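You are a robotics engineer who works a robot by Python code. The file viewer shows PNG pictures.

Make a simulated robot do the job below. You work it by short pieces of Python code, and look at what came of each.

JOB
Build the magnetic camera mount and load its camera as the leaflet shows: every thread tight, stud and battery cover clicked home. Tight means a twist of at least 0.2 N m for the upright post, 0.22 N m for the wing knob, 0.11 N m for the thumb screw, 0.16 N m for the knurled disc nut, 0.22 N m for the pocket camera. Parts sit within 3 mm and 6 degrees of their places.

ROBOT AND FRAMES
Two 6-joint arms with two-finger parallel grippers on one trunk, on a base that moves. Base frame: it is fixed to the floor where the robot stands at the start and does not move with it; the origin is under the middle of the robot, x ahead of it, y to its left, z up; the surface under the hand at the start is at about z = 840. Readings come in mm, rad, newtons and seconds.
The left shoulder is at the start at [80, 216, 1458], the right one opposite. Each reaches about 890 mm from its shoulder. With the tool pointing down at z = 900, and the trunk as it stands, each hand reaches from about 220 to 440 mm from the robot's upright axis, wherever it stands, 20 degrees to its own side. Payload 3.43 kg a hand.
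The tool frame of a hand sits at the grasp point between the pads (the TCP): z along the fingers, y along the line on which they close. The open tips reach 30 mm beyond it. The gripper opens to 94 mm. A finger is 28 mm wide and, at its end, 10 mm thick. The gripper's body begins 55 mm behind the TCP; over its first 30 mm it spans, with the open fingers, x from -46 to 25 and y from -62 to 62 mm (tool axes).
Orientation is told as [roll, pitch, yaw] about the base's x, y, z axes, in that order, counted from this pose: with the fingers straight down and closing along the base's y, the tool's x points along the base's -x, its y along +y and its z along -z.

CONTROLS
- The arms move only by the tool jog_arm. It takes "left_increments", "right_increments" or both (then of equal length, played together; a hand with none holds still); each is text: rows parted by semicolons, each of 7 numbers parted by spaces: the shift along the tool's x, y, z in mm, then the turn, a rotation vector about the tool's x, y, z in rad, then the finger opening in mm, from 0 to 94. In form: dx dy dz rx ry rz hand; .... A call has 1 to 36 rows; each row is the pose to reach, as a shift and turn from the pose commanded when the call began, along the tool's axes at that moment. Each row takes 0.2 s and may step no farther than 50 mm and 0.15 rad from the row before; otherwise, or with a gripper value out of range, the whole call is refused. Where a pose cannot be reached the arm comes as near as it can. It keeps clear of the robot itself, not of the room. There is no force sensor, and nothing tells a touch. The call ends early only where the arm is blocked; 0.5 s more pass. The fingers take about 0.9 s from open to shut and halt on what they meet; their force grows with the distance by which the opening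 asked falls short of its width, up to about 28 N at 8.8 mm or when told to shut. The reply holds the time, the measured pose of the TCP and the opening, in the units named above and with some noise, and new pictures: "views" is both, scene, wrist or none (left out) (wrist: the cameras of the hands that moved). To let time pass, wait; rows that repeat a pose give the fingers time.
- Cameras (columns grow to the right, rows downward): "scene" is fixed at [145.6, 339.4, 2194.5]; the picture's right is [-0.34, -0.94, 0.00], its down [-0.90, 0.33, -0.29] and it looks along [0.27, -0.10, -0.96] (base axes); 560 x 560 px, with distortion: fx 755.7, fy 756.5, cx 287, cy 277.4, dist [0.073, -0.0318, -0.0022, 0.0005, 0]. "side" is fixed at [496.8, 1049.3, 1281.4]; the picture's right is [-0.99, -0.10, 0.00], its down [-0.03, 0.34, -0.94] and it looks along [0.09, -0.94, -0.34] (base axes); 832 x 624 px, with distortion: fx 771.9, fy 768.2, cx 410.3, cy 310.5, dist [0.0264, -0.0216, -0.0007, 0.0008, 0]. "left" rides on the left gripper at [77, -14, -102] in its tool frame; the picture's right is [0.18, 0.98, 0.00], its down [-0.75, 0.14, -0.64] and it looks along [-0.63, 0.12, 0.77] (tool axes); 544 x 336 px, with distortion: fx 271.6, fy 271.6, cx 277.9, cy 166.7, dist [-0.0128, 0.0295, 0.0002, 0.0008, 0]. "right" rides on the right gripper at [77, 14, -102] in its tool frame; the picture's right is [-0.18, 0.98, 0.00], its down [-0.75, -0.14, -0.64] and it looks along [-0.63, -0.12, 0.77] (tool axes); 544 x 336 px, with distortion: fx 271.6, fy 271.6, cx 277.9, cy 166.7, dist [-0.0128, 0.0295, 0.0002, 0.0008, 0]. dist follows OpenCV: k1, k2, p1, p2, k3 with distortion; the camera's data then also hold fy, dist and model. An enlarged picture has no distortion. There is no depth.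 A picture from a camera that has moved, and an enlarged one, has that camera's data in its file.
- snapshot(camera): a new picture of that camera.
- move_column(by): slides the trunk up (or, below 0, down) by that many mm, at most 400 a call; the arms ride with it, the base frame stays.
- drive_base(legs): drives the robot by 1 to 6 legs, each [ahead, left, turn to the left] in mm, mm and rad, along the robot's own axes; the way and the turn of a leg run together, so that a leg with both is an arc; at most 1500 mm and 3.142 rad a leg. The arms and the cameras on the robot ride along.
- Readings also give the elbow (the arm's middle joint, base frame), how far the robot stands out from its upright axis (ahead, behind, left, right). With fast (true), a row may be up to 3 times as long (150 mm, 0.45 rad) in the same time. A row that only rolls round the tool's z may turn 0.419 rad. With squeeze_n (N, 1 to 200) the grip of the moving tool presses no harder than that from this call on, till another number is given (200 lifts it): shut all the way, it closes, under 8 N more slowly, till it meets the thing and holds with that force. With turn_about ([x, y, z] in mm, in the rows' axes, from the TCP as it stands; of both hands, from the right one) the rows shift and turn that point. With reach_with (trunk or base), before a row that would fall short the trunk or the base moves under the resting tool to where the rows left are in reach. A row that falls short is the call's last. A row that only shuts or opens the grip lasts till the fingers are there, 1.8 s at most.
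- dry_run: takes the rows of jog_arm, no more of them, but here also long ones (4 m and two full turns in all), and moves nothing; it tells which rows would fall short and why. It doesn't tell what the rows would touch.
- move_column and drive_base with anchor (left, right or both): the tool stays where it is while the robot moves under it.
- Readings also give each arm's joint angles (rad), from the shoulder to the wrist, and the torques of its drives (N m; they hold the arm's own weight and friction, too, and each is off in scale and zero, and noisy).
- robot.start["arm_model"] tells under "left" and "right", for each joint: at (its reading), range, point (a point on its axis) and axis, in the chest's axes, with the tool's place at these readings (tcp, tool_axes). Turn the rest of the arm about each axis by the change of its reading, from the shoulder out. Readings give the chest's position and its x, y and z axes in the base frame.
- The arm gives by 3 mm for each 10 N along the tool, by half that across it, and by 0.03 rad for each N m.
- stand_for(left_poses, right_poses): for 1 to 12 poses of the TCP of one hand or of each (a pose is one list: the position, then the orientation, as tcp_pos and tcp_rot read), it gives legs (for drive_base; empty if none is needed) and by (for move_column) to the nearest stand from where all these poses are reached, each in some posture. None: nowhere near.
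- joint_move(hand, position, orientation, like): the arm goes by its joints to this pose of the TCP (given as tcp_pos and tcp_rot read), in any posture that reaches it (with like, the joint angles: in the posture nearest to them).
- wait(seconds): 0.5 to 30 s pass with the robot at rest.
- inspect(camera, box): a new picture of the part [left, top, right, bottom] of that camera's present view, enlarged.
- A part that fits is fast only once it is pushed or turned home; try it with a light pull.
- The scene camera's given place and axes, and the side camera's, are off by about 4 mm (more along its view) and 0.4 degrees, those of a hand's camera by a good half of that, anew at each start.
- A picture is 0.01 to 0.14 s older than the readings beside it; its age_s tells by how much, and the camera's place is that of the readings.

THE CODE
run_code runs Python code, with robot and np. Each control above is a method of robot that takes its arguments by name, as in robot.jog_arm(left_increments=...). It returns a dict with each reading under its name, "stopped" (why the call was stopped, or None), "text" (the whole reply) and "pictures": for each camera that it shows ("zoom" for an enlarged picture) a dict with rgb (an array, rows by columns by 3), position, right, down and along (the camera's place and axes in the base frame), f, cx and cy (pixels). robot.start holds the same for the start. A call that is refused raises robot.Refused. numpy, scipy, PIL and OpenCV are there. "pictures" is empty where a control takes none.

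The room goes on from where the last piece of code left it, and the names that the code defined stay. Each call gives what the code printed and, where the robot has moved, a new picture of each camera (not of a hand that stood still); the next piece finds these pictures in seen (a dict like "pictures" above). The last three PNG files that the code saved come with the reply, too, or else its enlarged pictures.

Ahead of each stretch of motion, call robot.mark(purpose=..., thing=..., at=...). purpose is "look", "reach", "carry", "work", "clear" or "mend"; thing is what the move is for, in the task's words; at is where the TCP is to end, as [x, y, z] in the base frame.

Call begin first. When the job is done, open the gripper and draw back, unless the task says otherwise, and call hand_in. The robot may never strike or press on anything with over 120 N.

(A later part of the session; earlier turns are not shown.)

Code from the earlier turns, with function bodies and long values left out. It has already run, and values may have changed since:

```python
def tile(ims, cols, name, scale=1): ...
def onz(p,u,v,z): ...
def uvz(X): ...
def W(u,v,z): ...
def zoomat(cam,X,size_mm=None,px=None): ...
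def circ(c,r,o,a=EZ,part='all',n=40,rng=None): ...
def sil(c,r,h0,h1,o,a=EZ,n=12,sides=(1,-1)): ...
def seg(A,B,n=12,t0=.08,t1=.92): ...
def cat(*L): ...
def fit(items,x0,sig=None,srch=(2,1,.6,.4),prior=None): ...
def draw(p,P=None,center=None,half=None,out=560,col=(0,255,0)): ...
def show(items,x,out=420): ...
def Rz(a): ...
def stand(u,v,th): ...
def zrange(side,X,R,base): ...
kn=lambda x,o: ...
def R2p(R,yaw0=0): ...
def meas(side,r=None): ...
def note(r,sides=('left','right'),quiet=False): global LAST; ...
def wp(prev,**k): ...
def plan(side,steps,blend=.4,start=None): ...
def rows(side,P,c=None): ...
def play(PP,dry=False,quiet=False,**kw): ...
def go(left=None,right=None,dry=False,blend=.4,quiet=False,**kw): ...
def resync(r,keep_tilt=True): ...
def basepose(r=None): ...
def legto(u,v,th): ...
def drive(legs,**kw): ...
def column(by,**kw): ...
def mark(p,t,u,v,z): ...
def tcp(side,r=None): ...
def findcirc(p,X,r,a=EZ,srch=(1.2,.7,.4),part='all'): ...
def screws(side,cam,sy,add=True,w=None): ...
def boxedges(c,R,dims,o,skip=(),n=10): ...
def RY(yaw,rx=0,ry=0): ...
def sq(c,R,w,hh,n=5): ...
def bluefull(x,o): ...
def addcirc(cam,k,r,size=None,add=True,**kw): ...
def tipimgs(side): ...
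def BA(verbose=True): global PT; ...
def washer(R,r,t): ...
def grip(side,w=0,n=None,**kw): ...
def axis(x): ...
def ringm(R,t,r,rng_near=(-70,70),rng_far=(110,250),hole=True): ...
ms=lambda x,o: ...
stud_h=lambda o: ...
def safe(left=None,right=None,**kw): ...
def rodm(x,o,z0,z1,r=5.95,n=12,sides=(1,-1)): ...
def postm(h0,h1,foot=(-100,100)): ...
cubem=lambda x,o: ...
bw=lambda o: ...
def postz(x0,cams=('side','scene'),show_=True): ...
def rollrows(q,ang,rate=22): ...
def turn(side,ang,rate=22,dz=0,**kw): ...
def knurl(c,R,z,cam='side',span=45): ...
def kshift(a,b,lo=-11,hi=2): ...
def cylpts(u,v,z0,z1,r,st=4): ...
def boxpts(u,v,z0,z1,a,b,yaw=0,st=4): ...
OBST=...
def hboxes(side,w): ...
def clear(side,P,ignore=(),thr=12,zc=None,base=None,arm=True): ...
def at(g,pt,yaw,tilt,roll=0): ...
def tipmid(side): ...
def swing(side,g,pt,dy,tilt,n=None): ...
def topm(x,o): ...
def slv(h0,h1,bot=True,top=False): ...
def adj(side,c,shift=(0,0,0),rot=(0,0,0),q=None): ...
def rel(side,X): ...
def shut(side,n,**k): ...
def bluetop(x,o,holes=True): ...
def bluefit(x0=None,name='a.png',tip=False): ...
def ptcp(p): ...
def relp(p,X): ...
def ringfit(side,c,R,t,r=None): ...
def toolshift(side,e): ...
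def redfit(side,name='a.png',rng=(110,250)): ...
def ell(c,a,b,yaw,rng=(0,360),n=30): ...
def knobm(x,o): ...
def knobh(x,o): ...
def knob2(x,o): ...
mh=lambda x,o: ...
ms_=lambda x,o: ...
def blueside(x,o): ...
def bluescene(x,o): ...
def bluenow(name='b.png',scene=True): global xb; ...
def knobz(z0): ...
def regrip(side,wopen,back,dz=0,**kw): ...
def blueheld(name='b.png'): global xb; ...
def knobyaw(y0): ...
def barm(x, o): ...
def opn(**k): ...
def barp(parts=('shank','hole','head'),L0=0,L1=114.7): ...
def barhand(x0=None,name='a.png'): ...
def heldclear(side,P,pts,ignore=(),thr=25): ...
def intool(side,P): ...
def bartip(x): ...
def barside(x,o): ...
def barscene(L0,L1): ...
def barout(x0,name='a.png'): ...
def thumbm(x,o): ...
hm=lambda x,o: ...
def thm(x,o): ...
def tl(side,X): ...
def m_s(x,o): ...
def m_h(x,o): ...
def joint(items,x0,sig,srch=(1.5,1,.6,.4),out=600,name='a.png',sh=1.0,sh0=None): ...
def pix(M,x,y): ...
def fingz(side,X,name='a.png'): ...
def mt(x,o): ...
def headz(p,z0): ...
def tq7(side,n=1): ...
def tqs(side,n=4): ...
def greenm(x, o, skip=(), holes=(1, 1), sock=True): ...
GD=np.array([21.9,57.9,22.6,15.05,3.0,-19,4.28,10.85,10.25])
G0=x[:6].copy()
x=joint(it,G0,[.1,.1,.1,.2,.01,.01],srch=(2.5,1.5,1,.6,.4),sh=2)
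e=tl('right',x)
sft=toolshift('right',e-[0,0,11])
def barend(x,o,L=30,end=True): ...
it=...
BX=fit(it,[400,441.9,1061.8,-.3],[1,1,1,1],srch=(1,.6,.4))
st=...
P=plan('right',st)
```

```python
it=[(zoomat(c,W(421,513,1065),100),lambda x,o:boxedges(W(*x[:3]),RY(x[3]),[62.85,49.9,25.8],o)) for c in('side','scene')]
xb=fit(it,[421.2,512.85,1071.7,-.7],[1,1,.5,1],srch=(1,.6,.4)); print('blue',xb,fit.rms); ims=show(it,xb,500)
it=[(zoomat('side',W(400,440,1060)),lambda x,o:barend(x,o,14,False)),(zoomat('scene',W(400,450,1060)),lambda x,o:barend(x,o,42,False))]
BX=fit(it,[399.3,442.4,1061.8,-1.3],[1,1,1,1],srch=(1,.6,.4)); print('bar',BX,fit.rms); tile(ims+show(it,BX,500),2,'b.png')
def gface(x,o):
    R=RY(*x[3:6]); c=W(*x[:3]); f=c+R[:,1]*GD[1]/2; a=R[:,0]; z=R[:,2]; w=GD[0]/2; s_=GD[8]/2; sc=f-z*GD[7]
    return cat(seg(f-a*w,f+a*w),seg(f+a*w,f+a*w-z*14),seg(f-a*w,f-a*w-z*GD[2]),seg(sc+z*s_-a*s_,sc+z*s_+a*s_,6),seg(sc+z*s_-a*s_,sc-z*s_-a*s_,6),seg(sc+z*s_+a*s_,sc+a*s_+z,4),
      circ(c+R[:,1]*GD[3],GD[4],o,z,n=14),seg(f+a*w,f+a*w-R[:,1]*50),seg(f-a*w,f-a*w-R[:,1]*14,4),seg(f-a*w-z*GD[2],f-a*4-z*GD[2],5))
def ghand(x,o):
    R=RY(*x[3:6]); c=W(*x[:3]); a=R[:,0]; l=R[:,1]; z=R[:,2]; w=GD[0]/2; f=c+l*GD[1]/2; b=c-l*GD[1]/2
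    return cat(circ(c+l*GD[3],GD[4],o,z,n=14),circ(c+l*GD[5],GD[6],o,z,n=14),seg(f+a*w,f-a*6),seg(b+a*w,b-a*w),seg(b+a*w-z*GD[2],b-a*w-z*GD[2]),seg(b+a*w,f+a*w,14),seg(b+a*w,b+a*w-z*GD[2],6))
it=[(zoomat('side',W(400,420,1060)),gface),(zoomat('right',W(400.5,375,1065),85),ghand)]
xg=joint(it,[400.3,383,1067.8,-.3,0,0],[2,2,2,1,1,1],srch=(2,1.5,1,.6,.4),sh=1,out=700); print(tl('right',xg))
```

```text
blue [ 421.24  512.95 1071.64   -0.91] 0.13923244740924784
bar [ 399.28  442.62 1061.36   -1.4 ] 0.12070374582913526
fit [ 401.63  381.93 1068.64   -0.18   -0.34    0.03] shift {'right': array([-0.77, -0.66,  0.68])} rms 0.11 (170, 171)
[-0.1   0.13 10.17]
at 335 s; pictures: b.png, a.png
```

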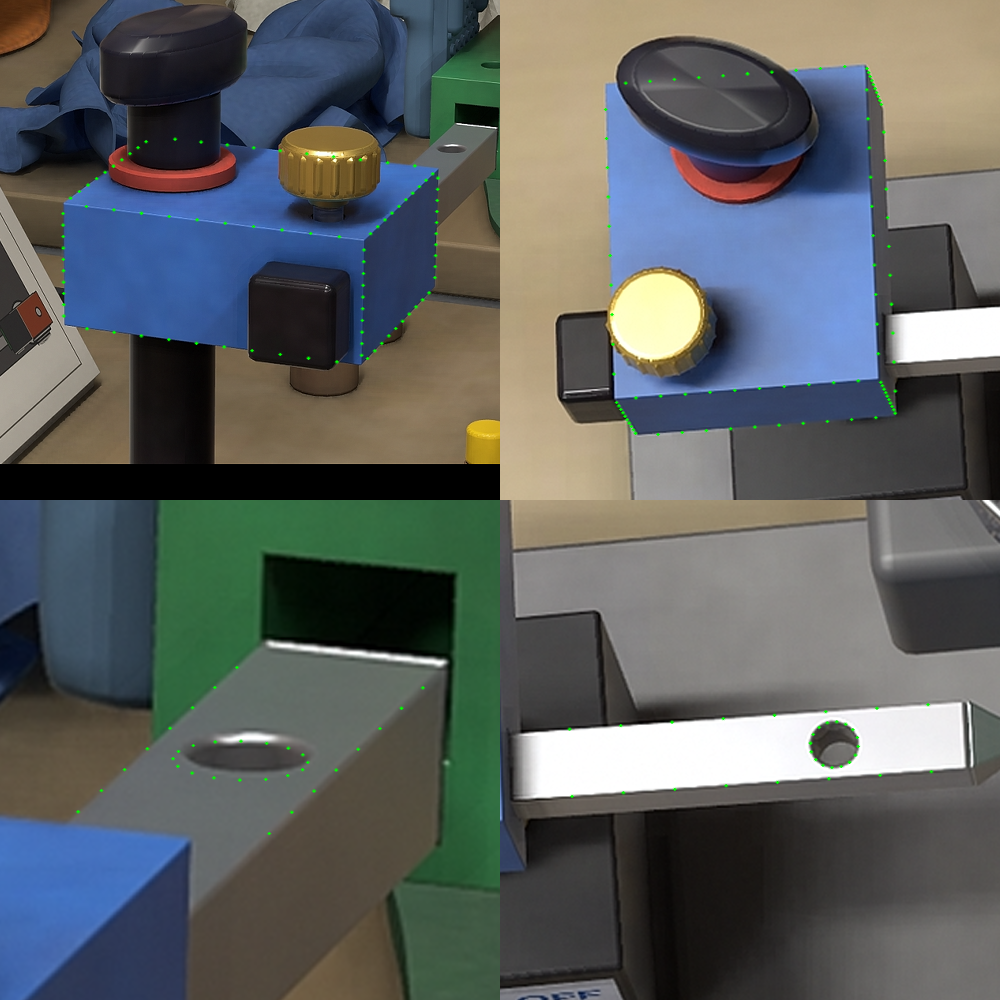

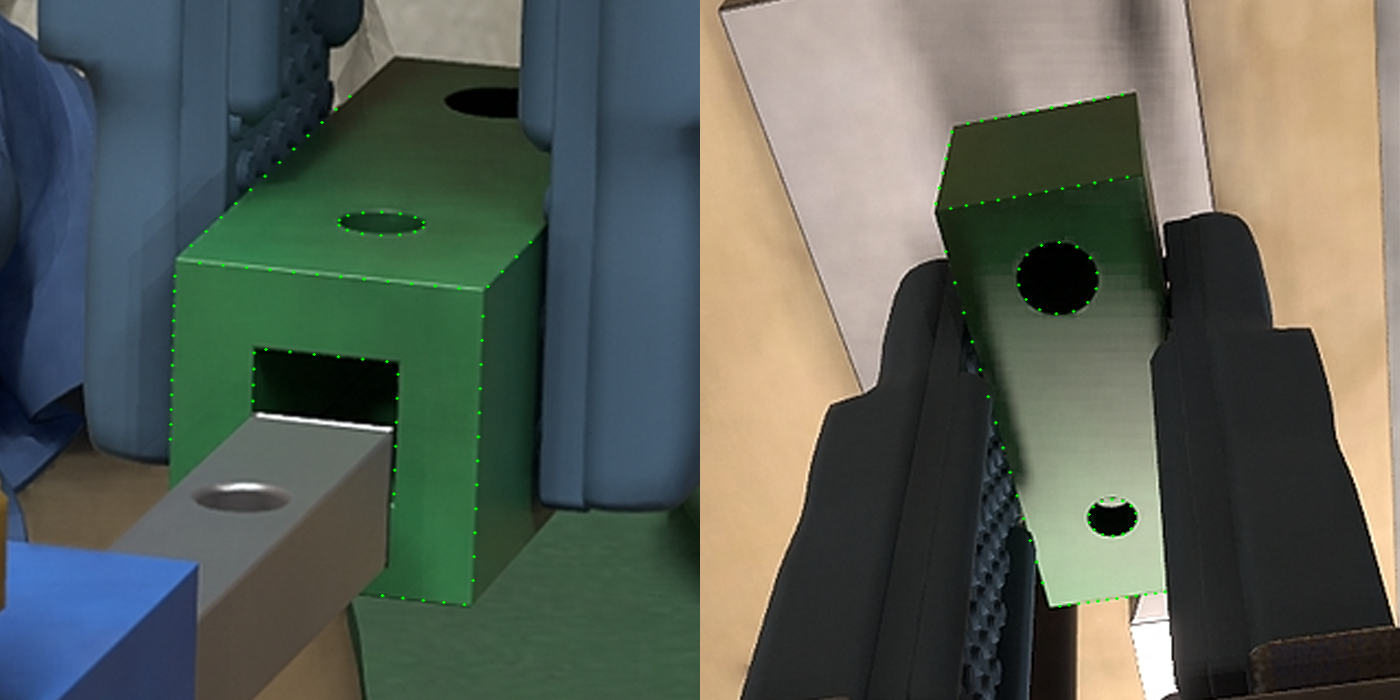

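```python
g=np.array([401.25,383.2,1069.0]); BH=np.array([399.3,442.6,1061.7,3.38]); kk=np.tan(np.radians(1.2))
s1=adj('right',g,shift=[BH[0]-kk*(BH[1]-385)-g[0],385-g[1],1067.55-g[2]],rot=[.2,0,-1.0])
safe(right=[dict(s1,t=.35),dict(du=kk*15,dv=15,sp=25),dict(t=.3)])
it=[(zoomat('side',W(400,420,1060)),gface),(zoomat('right',W(398.5,392,1065),85),ghand)]
xg=joint(it,[398.4,400,1067.55,-1.2,0,0],[.7,.7,.7,1,1,1],srch=(1.5,1,.6,.4),sh=1,out=700); print(tl('right',xg))
```

```text
t=336.8 right at [ 398.44  399.41 1079.4    88.98    0.29    0.17   21.8 ] err [ 0.27 -0.86  1.85  0.28  0.09  0.17] zc 1503.8 j6,7 [-1.874, -0.939] tq [0.67, 17.47, -1.23, 6.27, 0.13, 0.5, 0.08]
fit [ 397.93  399.6  1067.62   -1.05    0.08   -0.03] shift {'right': array([-0.56, -1.37,  1.75])} rms 0.10 (169, 171)
[-0.16  0.12 10.29]
at 337 s; pictures: scene, right, side, a.png
```

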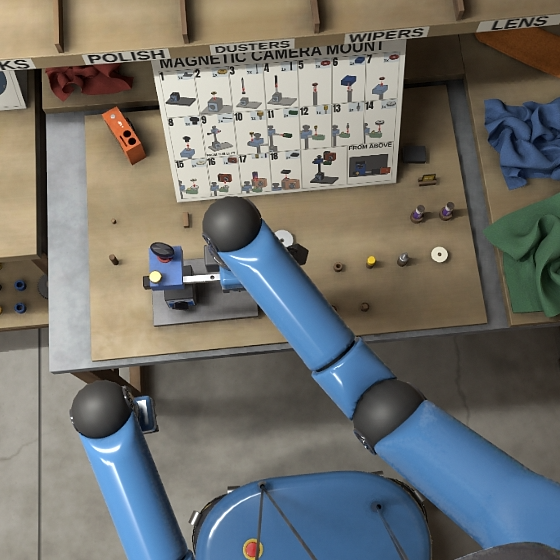

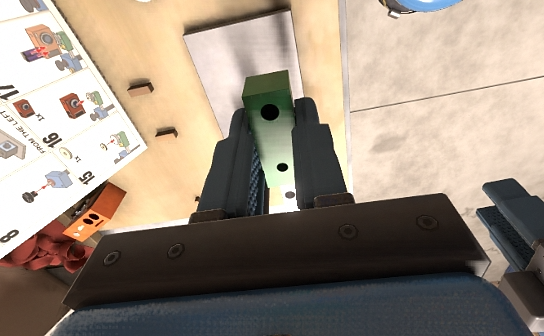

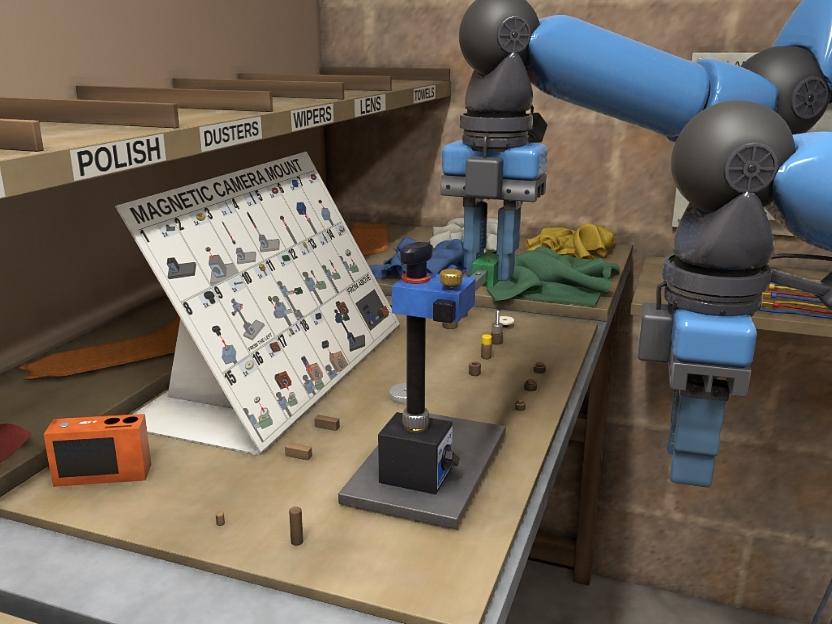

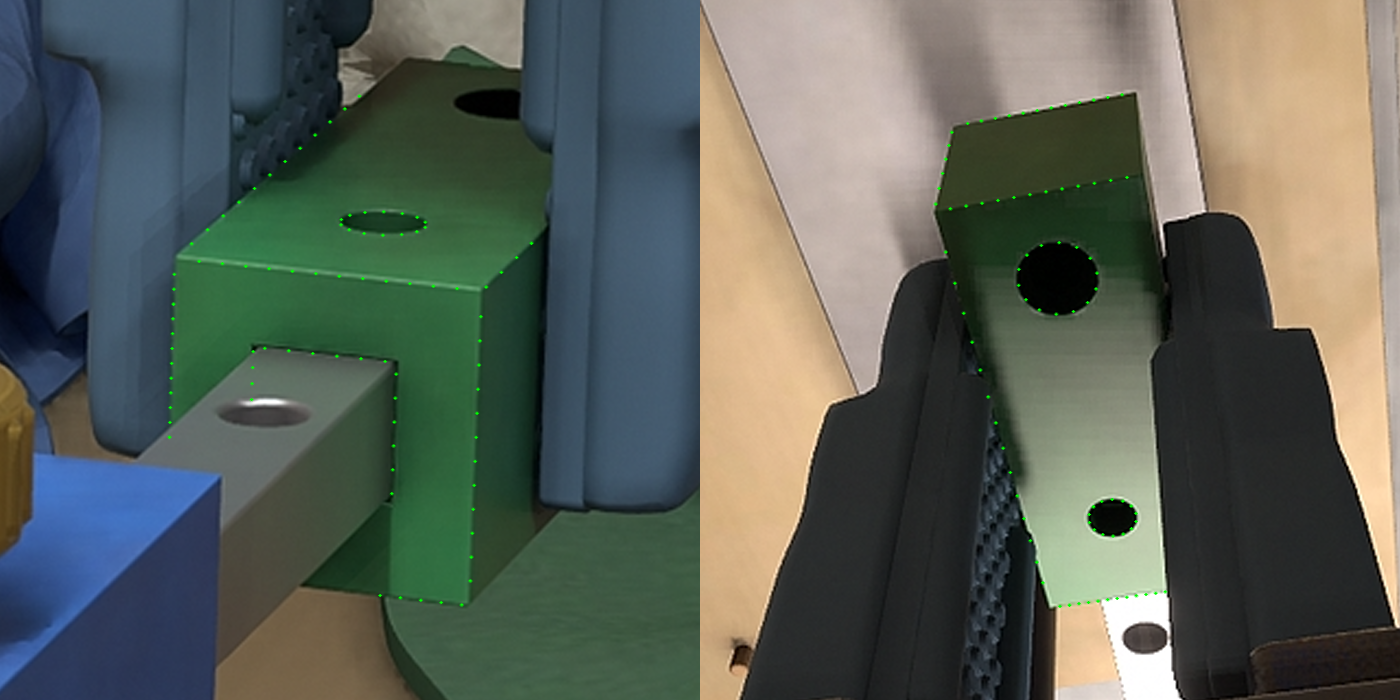

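```python
ph=joint.pic['right']; sh=joint.sh['right']
m=lambda x,o: circ(W(*x[:3]),x[3],o,n=16)
zb=xg[2]+sh[2]-GD[7]+5.05
xh=fit([(ph,m)],[BH[0]+sh[0]-.4,BH[1]+sh[1],zb,3.2],[2,2,.01,.3],srch=(1.5,1,.6,.4)); gh=uvz(W(*(xg[:3]+sh))+RY(*xg[3:6])[:,1]*GD[3]); print(xh,gh,xh[:3]-gh,fit.rms)
dv_=xh[1]-gh[1]
safe(right=[dict(du=kk*dv_+.2,dv=dv_+.8,sp=30),dict(t=.3)])
it=[(zoomat('side',W(400,440,1060)),lambda x,o:tuple(a[:-5] for a in gface(x,o))),(zoomat('right',W(399,419,1065),85),ghand)]
xg=joint(it,[398.7,427.5,1067.55,-1.2,0,0],[.7,.7,.7,1,1,1],srch=(1.5,1,.6,.4),sh=1,out=700,sh0=joint.sh); print(tl('right',xg))
```

```text
[ 398.24  441.41 1063.57    3.25] [ 397.65  413.28 1069.39] [ 0.59 28.13 -5.82] 0.12997771410197284
t=338.8 right at [ 399.66  428.55 1077.3    88.86    0.17    0.17   21.8 ] err [ 0.7  -0.65 -0.25  0.16 -0.03  0.17] zc 1503.7 j6,7 [-1.834, -0.897] tq [0.52, 18.29, -1.2, 6.12, 0.28, 0.42, 0.09]
fit [ 398.69  427.99 1067.74   -1.13   -0.2    -0.03] shift {'right': array([-0.76, -0.06,  0.67])} rms 0.09 (155, 166)
[-0.09  0.12 10.16]
at 339 s; pictures: scene, right, side, a.png
```

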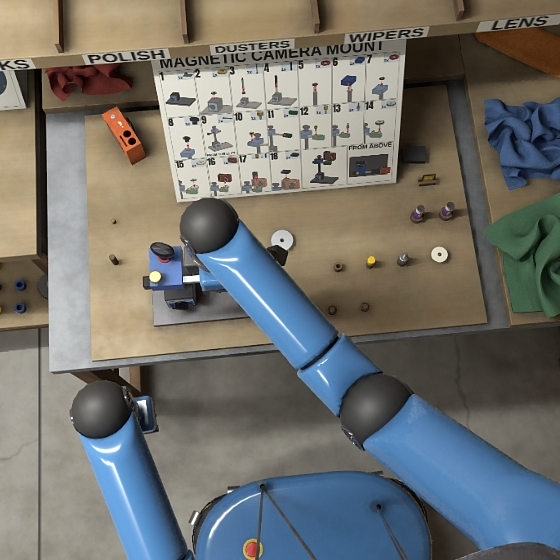

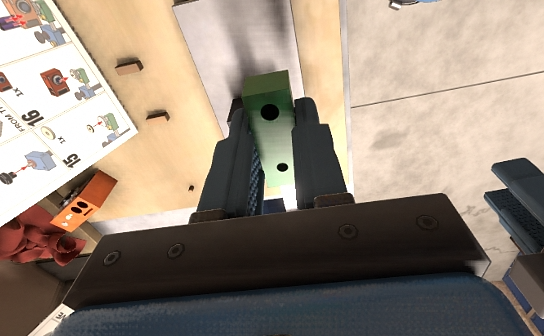

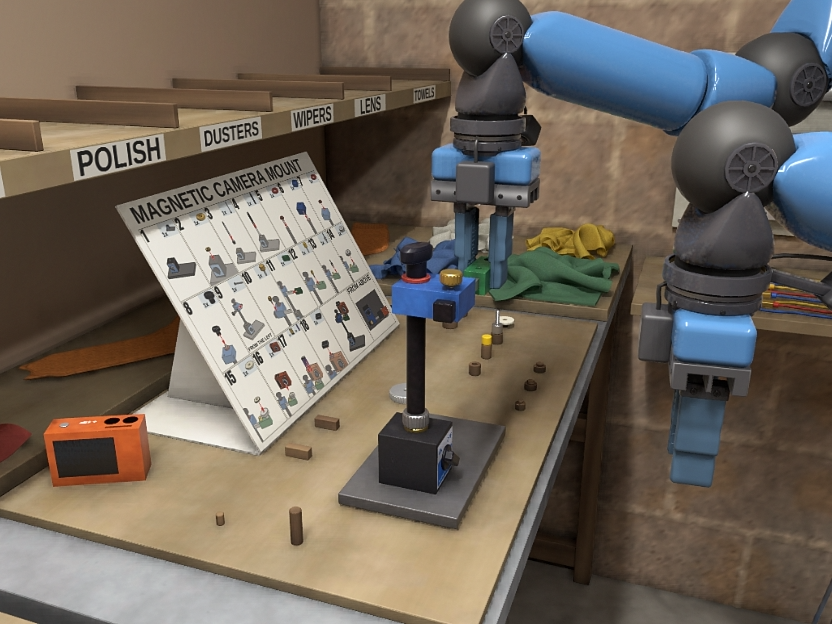

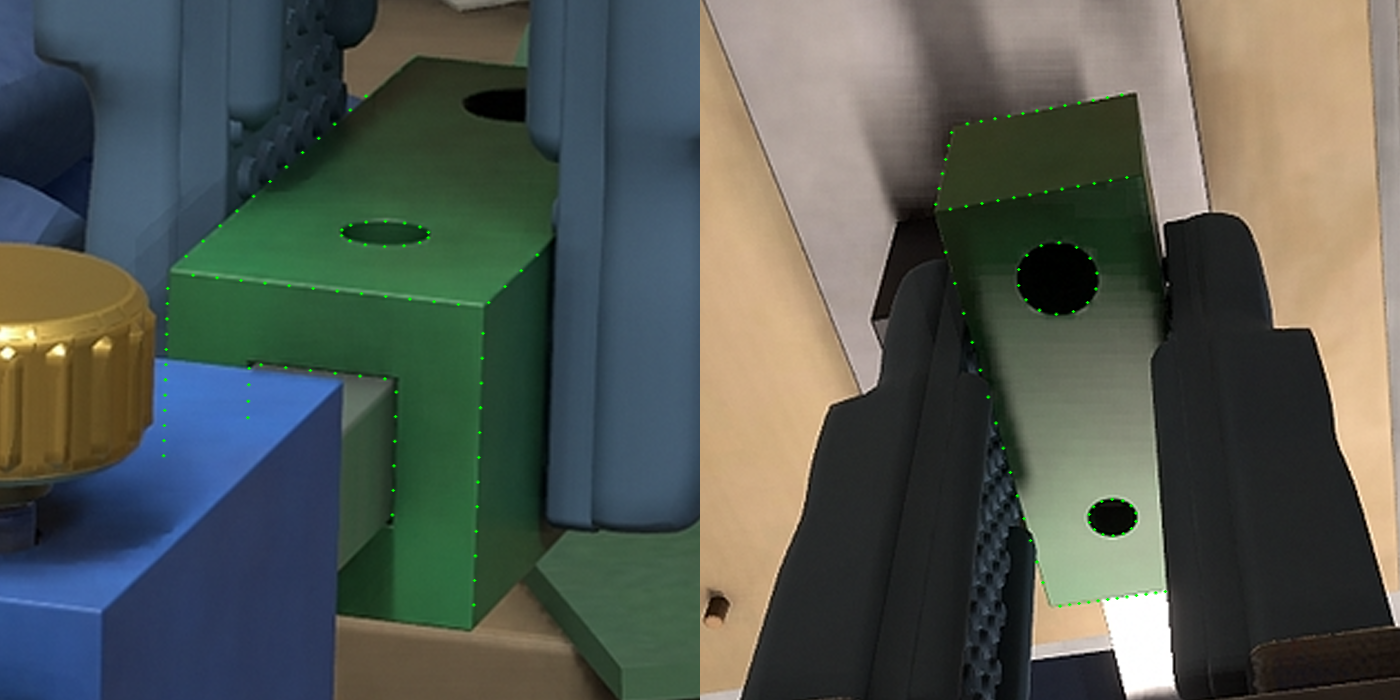

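```python
OBST['green']=boxpts(398.7,428,1045,1067.7,22,58,-1.2)
mark('clear','green block',399,420,1110)
opn(right=32)
st=[dict(dz=24,sp=90),dict(u=405,v=385,z=1108,yaw=82,sp=160),dict(u=445,v=230,z=1020,yaw=45,w=28,rs=42),dict(u=458.3,v=164.3,z=935,yaw=20,rs=42),dict(t=.3)]
P=plan('right',st); clear('right',P[2:],thr=20)
mark('reach','yellow pin',457.7,163.4,903)
safe(right=st)
def pinm(x,o):
    a=axis(x[3:5]); c=W(*x[:3]); return cat(circ(c,x[5],o,a,n=14,part='far'),sil(c,x[6],-10,-2.5,o,a,n=5),circ(c-a*x[7],x[6]-.3,o,a,rng=(-60,60),n=12))
tile([zoomat('side',W(457.7,163.4,880))['rgb'],zoomat('right',W(457.7,163.4,880))['rgb'],zoomat('scene',W(399,440,1067))['rgb']],3,'b.png')
it=[(zoomat(c,W(457.7,163.4,880)),pinm) for c in('side','right')]
x=joint(it,[457.7,163.6,884.5,0,0,6.3,7,11.5],[.5,.5,.5,1,1,.4,.3,.7],srch=(2,1.5,1,.6,.4)); print(tl('right',x))
```

```text
clearance right {'bar': (13.6, 'f+', 0.5), 'green': (3.8, 'f+', 1.0)}
t=342.7 right at [457.67 163.21 934.6   19.94  -0.06   0.29  28.8 ] err [-0.63 -1.09 -0.4  -0.06 -0.26  0.28] zc 1503.8 j6,7 [-1.504, -0.197] tq [1.02, 16.51, -1.27, 7.13, 0.08, 0.14, 0.0]
fit [458.27 163.48 884.81  -0.23   0.09   6.6    6.88  11.69] shift {'right': array([ 0.21, -0.6 ,  0.41])} rms 0.10 (72, 72)
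[-0.14 -0.03 48.98]
at 343 s; pictures: scene, right, side, a.png
```

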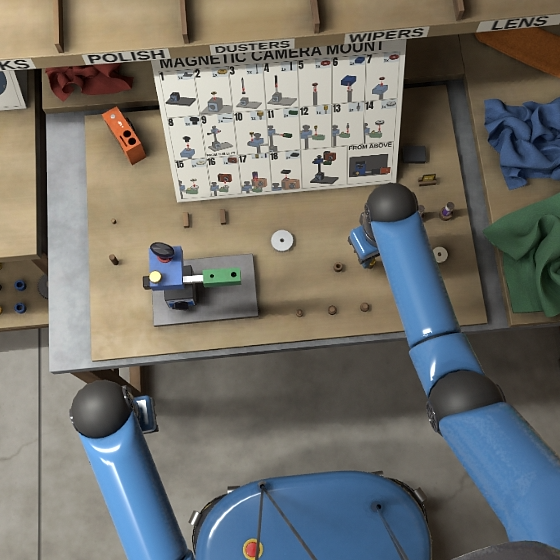

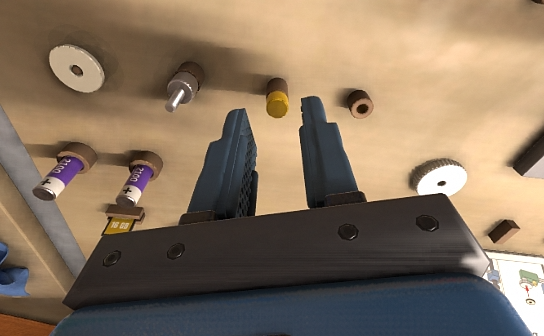

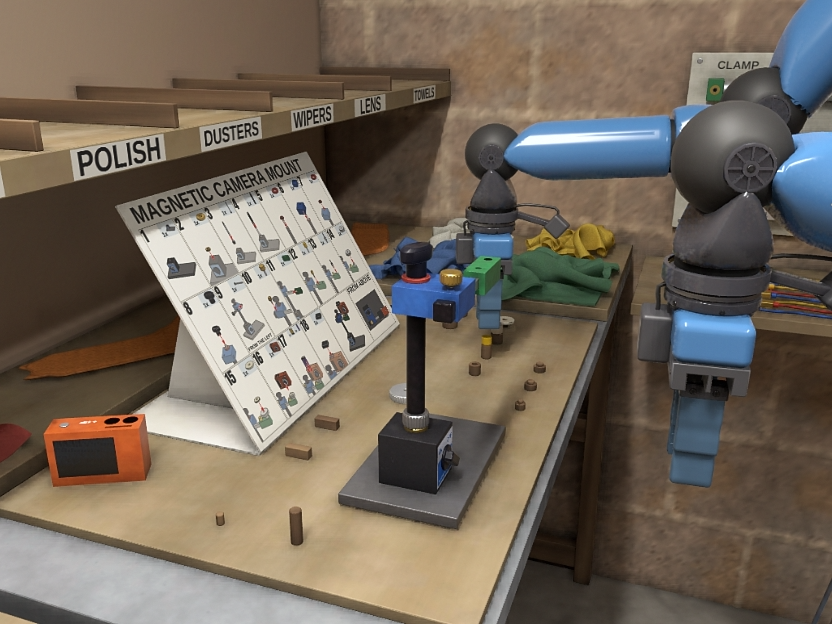

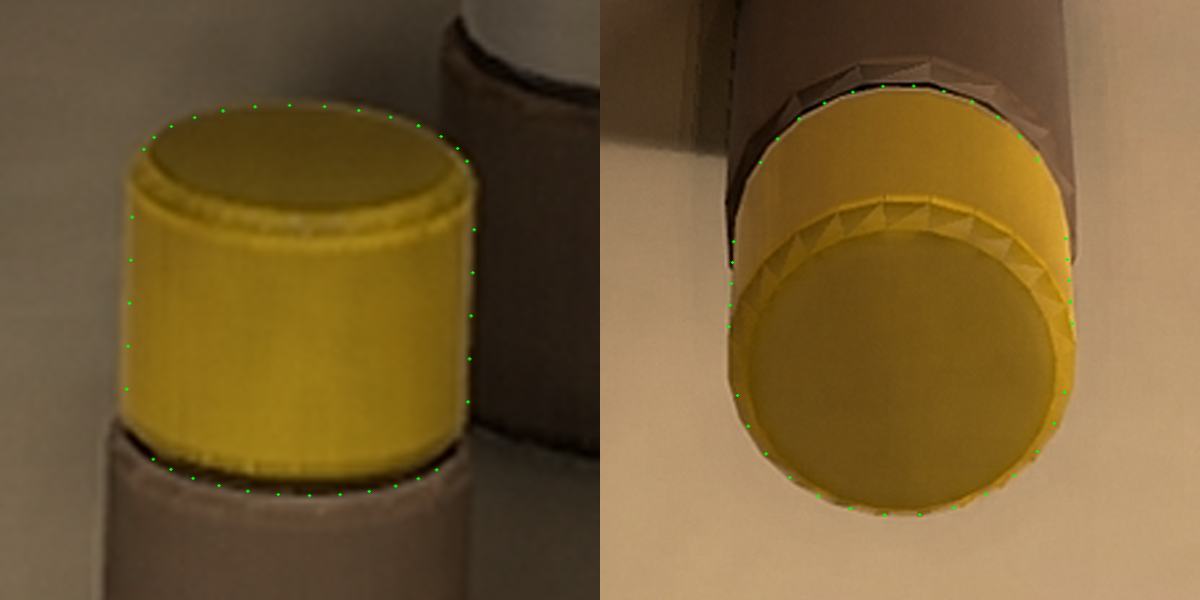

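```python
e=tl('right',x); sft=toolshift('right',e-[0,0,20.3])
def gtop(x,o):
    R=RY(*x[3:6]); c=W(*x[:3]); a=R[:,0]; l=R[:,1]; z=R[:,2]; w=GD[0]/2; f=c+l*GD[1]/2; b=c-l*GD[1]/2
    return cat(circ(c+l*GD[3],GD[4],o,z,n=14),circ(c+l*GD[5],GD[6],o,z,n=14),seg(f+a*w,f-a*w),seg(b+a*w,b-a*w),seg(b+a*w,f+a*w,14),seg(b-a*w,f-a*w,14),seg(b-a*w-z*GD[2],f-a*w-z*GD[2],14))
it=[(zoomat(c,W(399,430,1060)),gtop) for c in('side','scene')]
XG=fit(it,[398.7,428,1067.6,-1.2,0,0],[1,1,1,1,1,1],srch=(1,.6,.4)); print(XG,fit.rms); 
GH1=uvz(W(*XG[:3])+RY(*XG[3:6])[:,1]*GD[3]); GH2=uvz(W(*XG[:3])+RY(*XG[3:6])[:,1]*GD[5]); print(GH1,GH2)
tile(show(it,XG,600)+[draw(it[1][0],None,W(*GH1),30,600)],3,'b.png')
safe(right=[dict(du=sft['du'],dv=sft['dv'],dz=-12,sp=90),dict(dz=sft['dz']+12,w=22,sp=70)])
shut('right',18)
del OBST['pin']
mark('carry','yellow pin',GH1[0],GH1[1],1096)
st=[dict(dz=28,sp=70),dict(u=435,v=260,z=1080),dict(u=404,v=385,z=1128),dict(u=GH1[0]+.3,v=GH1[1]+.8,z=1122,sp=130),dict(t=.3)]
P=plan('right',st); P[:,6]=14; clear('right',P,thr=25); heldclear('right',P,np.array([[0,0,52.],[0,0,30]]))
go(right=st,dry=True)
```

```text
[ 399.14  427.74 1067.7    -1.25   -0.24    0.1 ] 0.09703507705156174
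[ 399.47  442.78 1067.64] [ 398.72  408.74 1067.78]
t=343.9 right at [458.43 165.48 904.5   20.05  -0.17   0.29  23.1 ] err [-0.11  1.12 -1.82  0.05 -0.37  0.28] zc 1503.8 j6,7 [-1.389, -0.195] tq [1.0, 16.79, -1.19, 6.93, 0.06, 0.11, 0.05]
t=345.1 right at [457.81 163.87 904.    20.05  -0.17   0.17  12.5 ] err [-0.72 -0.48 -2.32  0.05 -0.37  0.17] zc 1504.5 j6,7 [-1.389, -0.195] tq [0.53, 15.85, -1.15, 6.56, 0.28, -0.02, 0.06]
clearance right {'green': (24.3, 'f-', 14.0)}
held {'table': (6.6, np.float64(0.0)), 'bar': (8.6, np.float64(14.0)), 'green': (2.8, np.float64(14.0))}
15 rows: every row is in reach
at 345 s; pictures: scene, right, side, b.png
```

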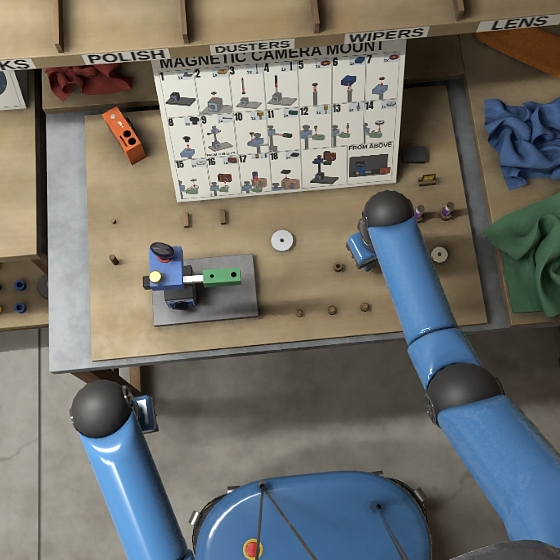

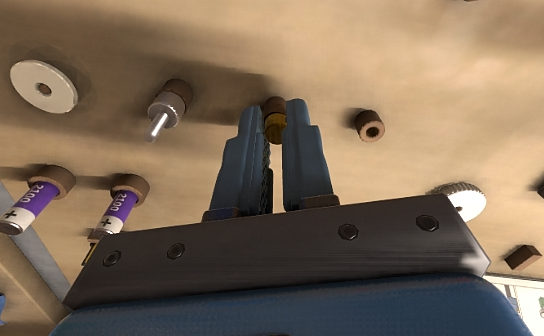

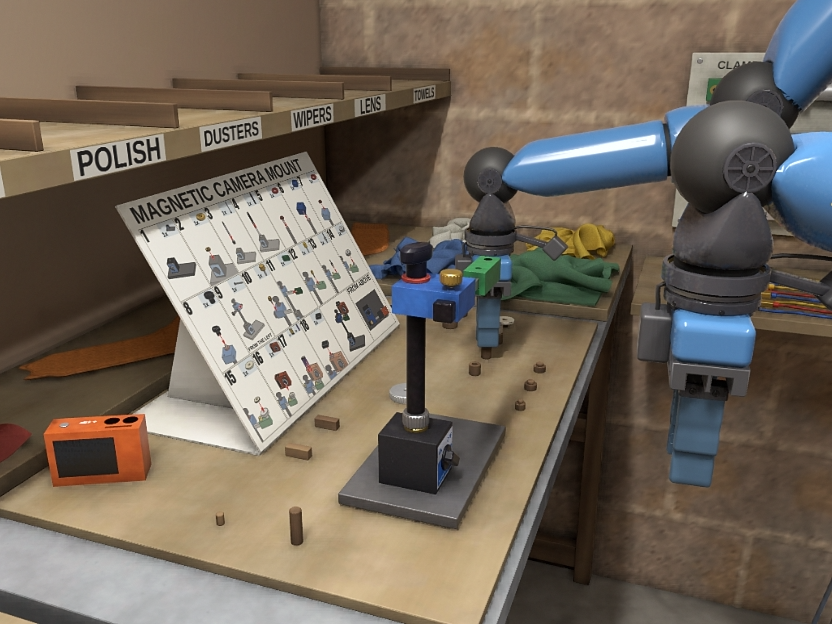

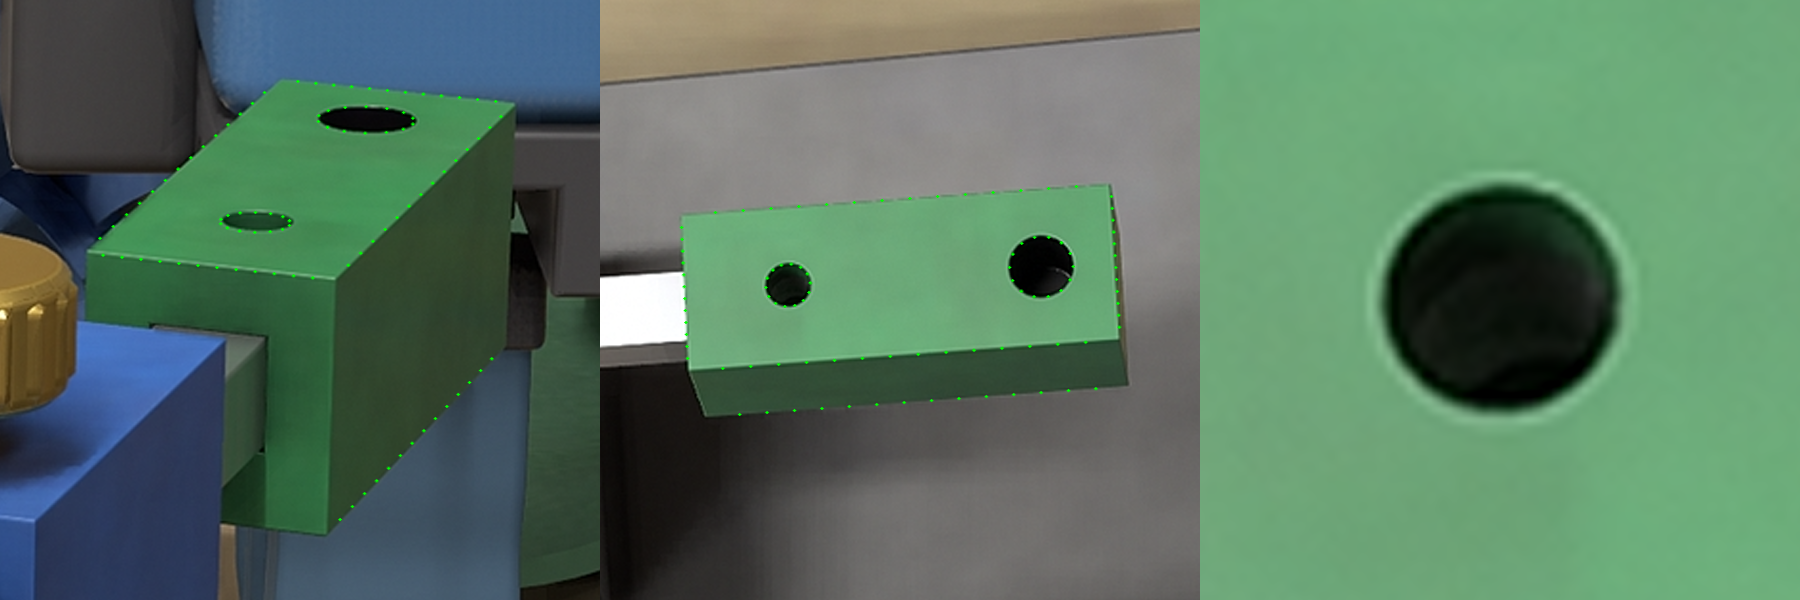

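```python
st=[dict(dz=28,sp=70),dict(u=435,v=260,z=1080),dict(u=404,v=385,z=1130),dict(u=GH1[0]+.3,v=GH1[1]+.8,z=1125.5,tilt=0,sp=130),dict(t=.3)]
safe(right=st)
ps=zoomat('side',W(GH1[0],GH1[1],1078)); ph=zoomat('right',W(GH1[0],GH1[1],1072))
tile([draw(ps,None,W(GH1[0],GH1[1],1077),110,700),draw(ph,None,W(GH1[0],GH1[1],1072),130,700)],2,'a.png')
```

```text
t=348.3 right at [ 399.3   443.44 1123.6    19.94   -0.06    0.29   12.5 ] err [-0.46 -0.15 -1.9  -0.06 -0.06  0.28] zc 1504.5 j6,7 [-1.934, 0.326] tq [1.09, 20.13, -1.3, 6.98, 0.11, 0.27, 0.05]
at 348 s; pictures: scene, right, side, a.png
```

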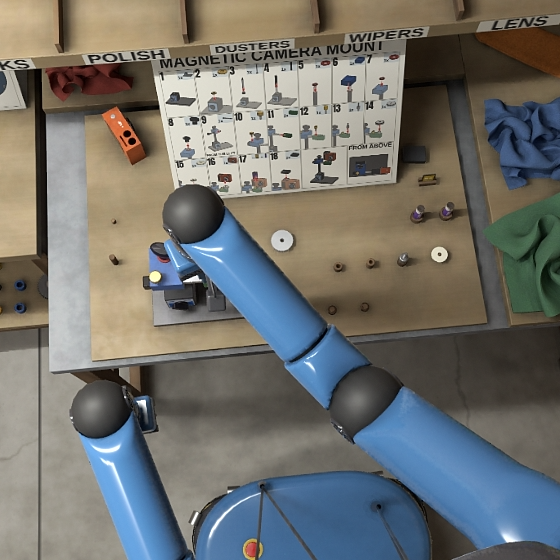

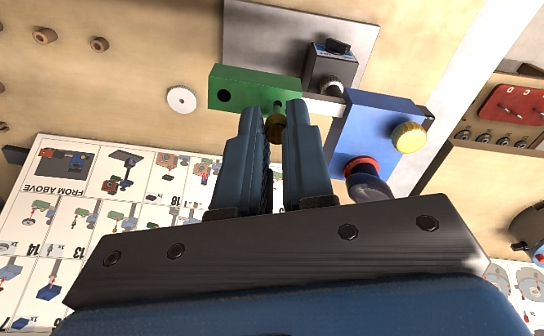

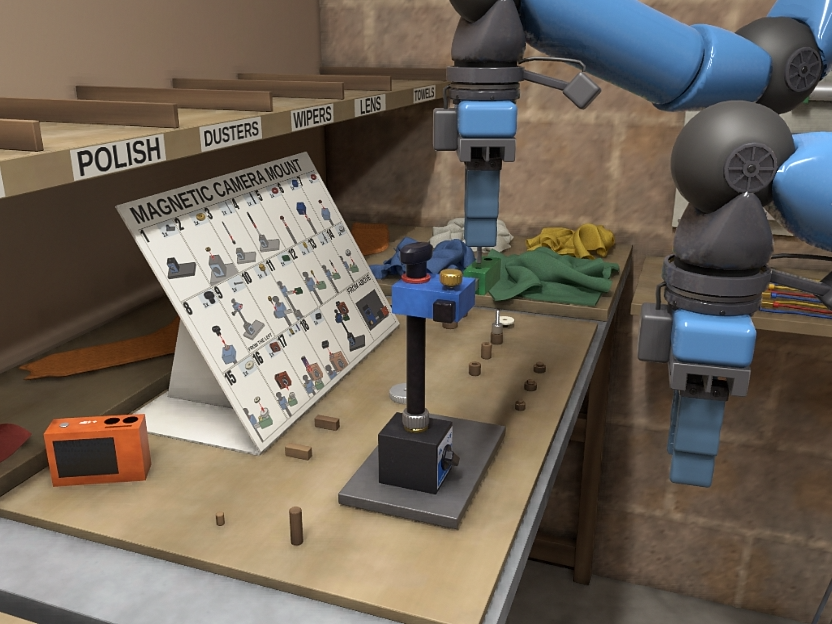

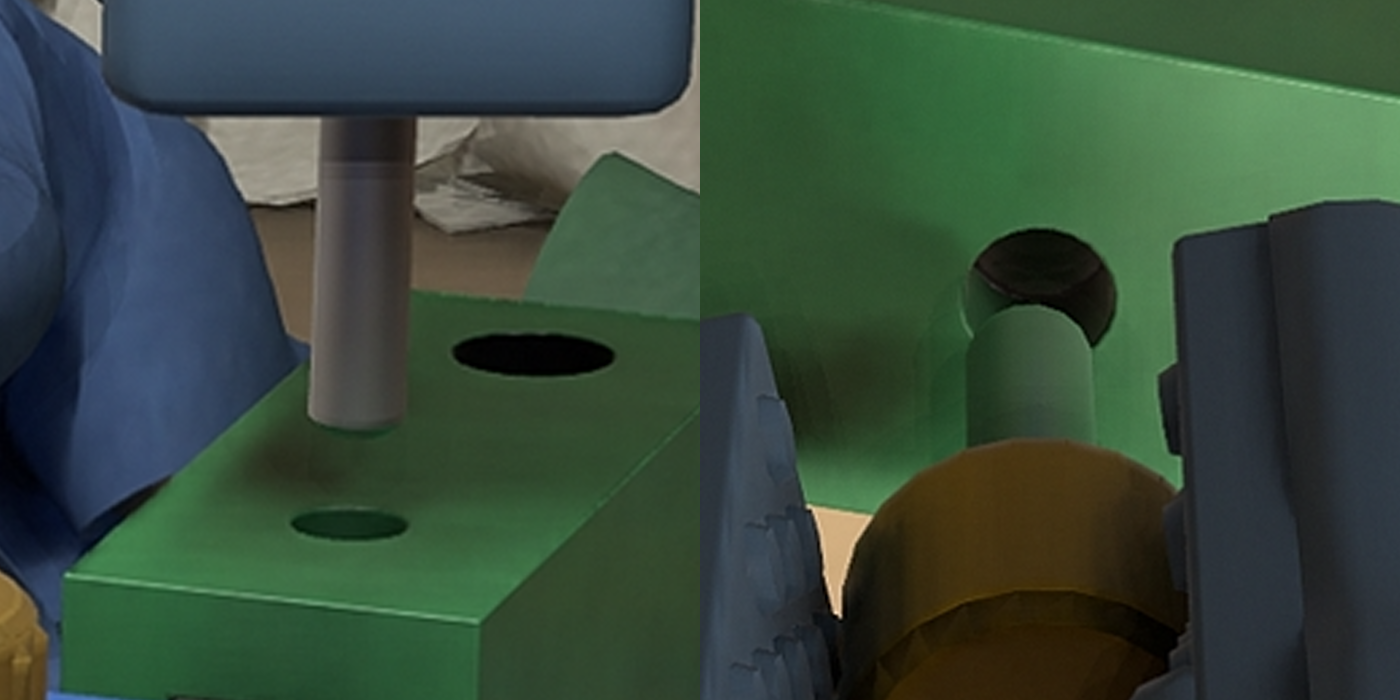

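```python
def peg(ps,ph,H,rh,r,h,px,L=12,Lh=8,M=None,name='a.png',hr=(-100,100)):
    """tip of a held peg against hole H. px: hole centre in ph pixels"""
    def m_s(x,o):
        c=W(*x[:3]); a=axis(x[3:5]); return cat(circ(W(*H[:3]),rh,o,n=16),sil(c,x[5],1,L,o,a,n=8),circ(c,x[5],o,a,rng=(-60,60),n=8))
    def m_h(x,o):
        c=W(*x[:3]); a=axis(x[3:5]); l=[circ(W(*H[:3]),rh,o,n=14,rng=hr),circ(c,x[5],o,a,rng=(-90,90),n=12)]
        if Lh: l.append(sil(c,x[5],1,Lh,o,a,n=4))
        return cat(*l)
    h0=uvz(onz(ph,*px,H[2]))-H[:3]
    x=joint([(ps,m_s),(ph,m_h)],[H[0],H[1],H[2]+h,0,0,r],[1.5,1.5,1.5,1.5,1.5,.1],srch=(1.2,.8,.5,.3),sh0={ph['cam']:h0},name=name)
    print('tip-hole',x[:3]-H[:3],'tip in tool',tl(ph['cam'],x)); return x
x=peg(ps,ph,GH1,3.05,2.5,5.5,pix(draw.M,1042-700,295))
```

```text
fit [ 399.22  442.29 1073.52    0.07   -0.63    2.46] shift {'right': array([ 0.03, -0.39,  0.12])} rms 0.09 (72, 74)
tip-hole [-0.24 -0.49  5.89] tip in tool [-0.33 -0.37 49.8 ]
at 348 s; pictures: a.png
```

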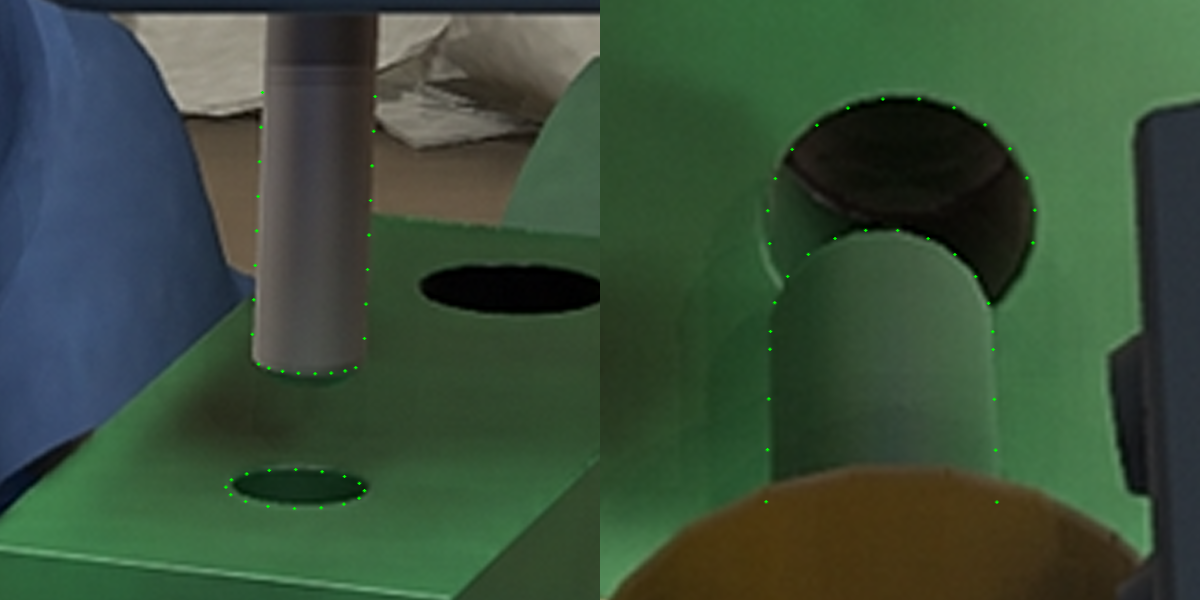

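```python
s1=adj('right',x[:3],shift=[.24,.45,-3.5],rot=[0,.4,0])
safe(right=[dict(s1,t=.3),dict(dz=-21.2,sp=30),dict(t=.3)])
ps=zoomat('side',W(GH1[0],GH1[1],1072)); ph=zoomat('right',W(GH1[0],GH1[1],1072))
tile([draw(ps,None,W(GH1[0],GH1[1],1072),110,700),draw(ph,None,W(GH1[0],GH1[1],1072),130,700)],2,'a.png')
```

```text
t=350.2 right at [ 400.34  444.63 1099.4    19.99   -0.63    0.4    12.5 ] err [-0.03  0.6  -1.39 -0.01 -0.25  0.26] zc 1504.5 j6,7 [-1.869, 0.325] tq [1.06, 19.75, -1.28, 7.14, 0.11, 0.24, 0.06]
at 350 s; pictures: scene, right, side, a.png
```

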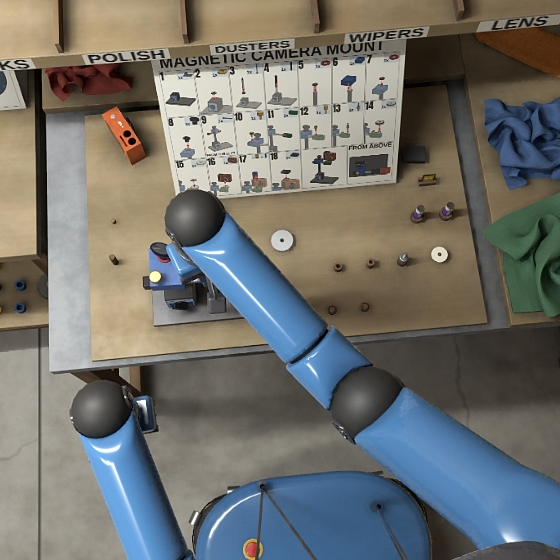

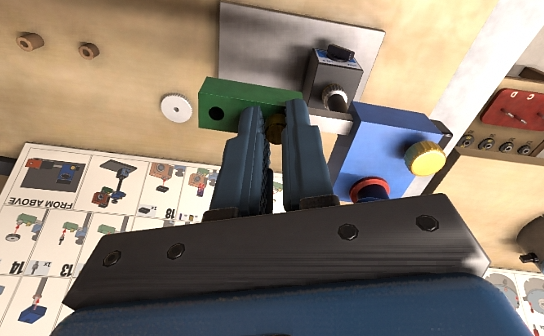

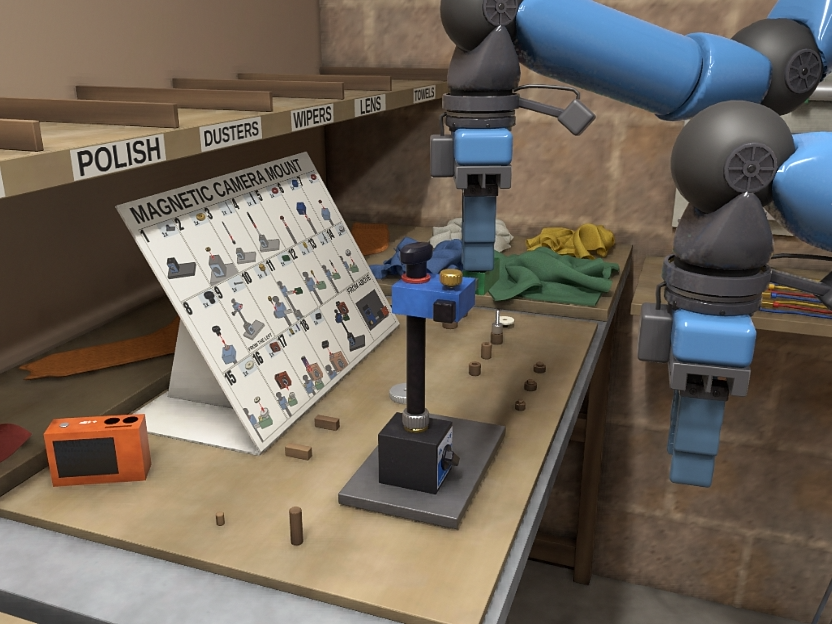

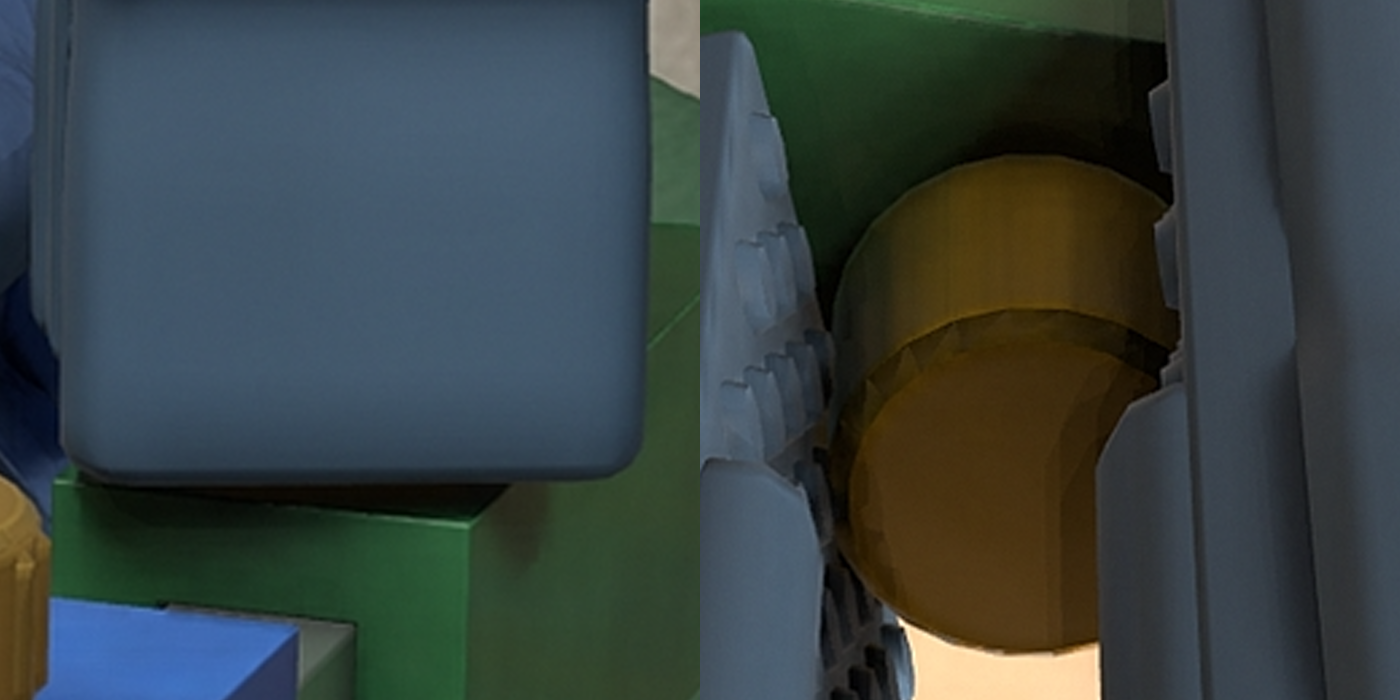

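```python
OBST['pin']=cylpts(GH1[0],GH1[1],1068,1079.8,7)
mark('clear','yellow pin',400,440,1120)
opn(right=22)
st=[dict(dz=19,sp=90),dict(u=407,v=385,z=1118,tilt=0,roll=0,sp=180),dict(u=450,v=160,z=1010,w=24),dict(u=458.3,v=104.3,z=945,sp=180),dict(t=.3)]
P=plan('right',st); clear('right',P[2:],thr=20)
mark('reach','stud',458,103.5,914)
safe(right=st)
tile([zoomat('side',W(457.7,103.4,885))['rgb'],zoomat('right',W(457.7,103.4,885))['rgb'],zoomat('side',W(399,440,1067))['rgb']],2,'b.png')
def studm(x,o):
    a=axis(x[3:5]); c=W(*x[:3]); return cat(sil(c,x[5],-11,-2.5,o,a,n=6),circ(c-a*x[6],x[5]-.3,o,a,rng=(-60,60),n=12),sil(c,x[7],7,17,o,a,n=6),circ(c+a*x[8],2.4,o,a,n=8,part='far'))
it=[(zoomat(c,W(457.7,103.4,885)),studm) for c in('side','right')]
x=joint(it,[458.2,103.6,883,0,0,8,13.7,2.9,19.7],[.5,.5,.5,1,1,.3,.5,.2,.5],srch=(2,1.5,1,.6,.4)); print(tl('right',x))
```

```text
clearance right {'stud': (11.5, 'f-', 11.0), 'green': (14.4, 'f+', 1.0), 'pin': (8.9, 'f+', 0.0)}
t=354.4 right at [458.91 103.51 944.    19.99  -0.46   0.34  23.9 ] err [ 0.61 -0.79 -1.   -0.01 -0.46  0.34] zc 1504.5 j6,7 [-1.55, -0.318] tq [0.94, 16.06, -1.25, 7.14, -0.02, 0.14, 0.1]
fit [458.37 103.58 883.02  -0.07   0.34   7.96  14.     2.84  20.02] shift {'right': array([ 0.49, -0.36,  0.88])} rms 0.09 (86, 88)
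[-0.61 -0.86 60.05]
at 354 s; pictures: scene, right, side, b.png, a.png
```

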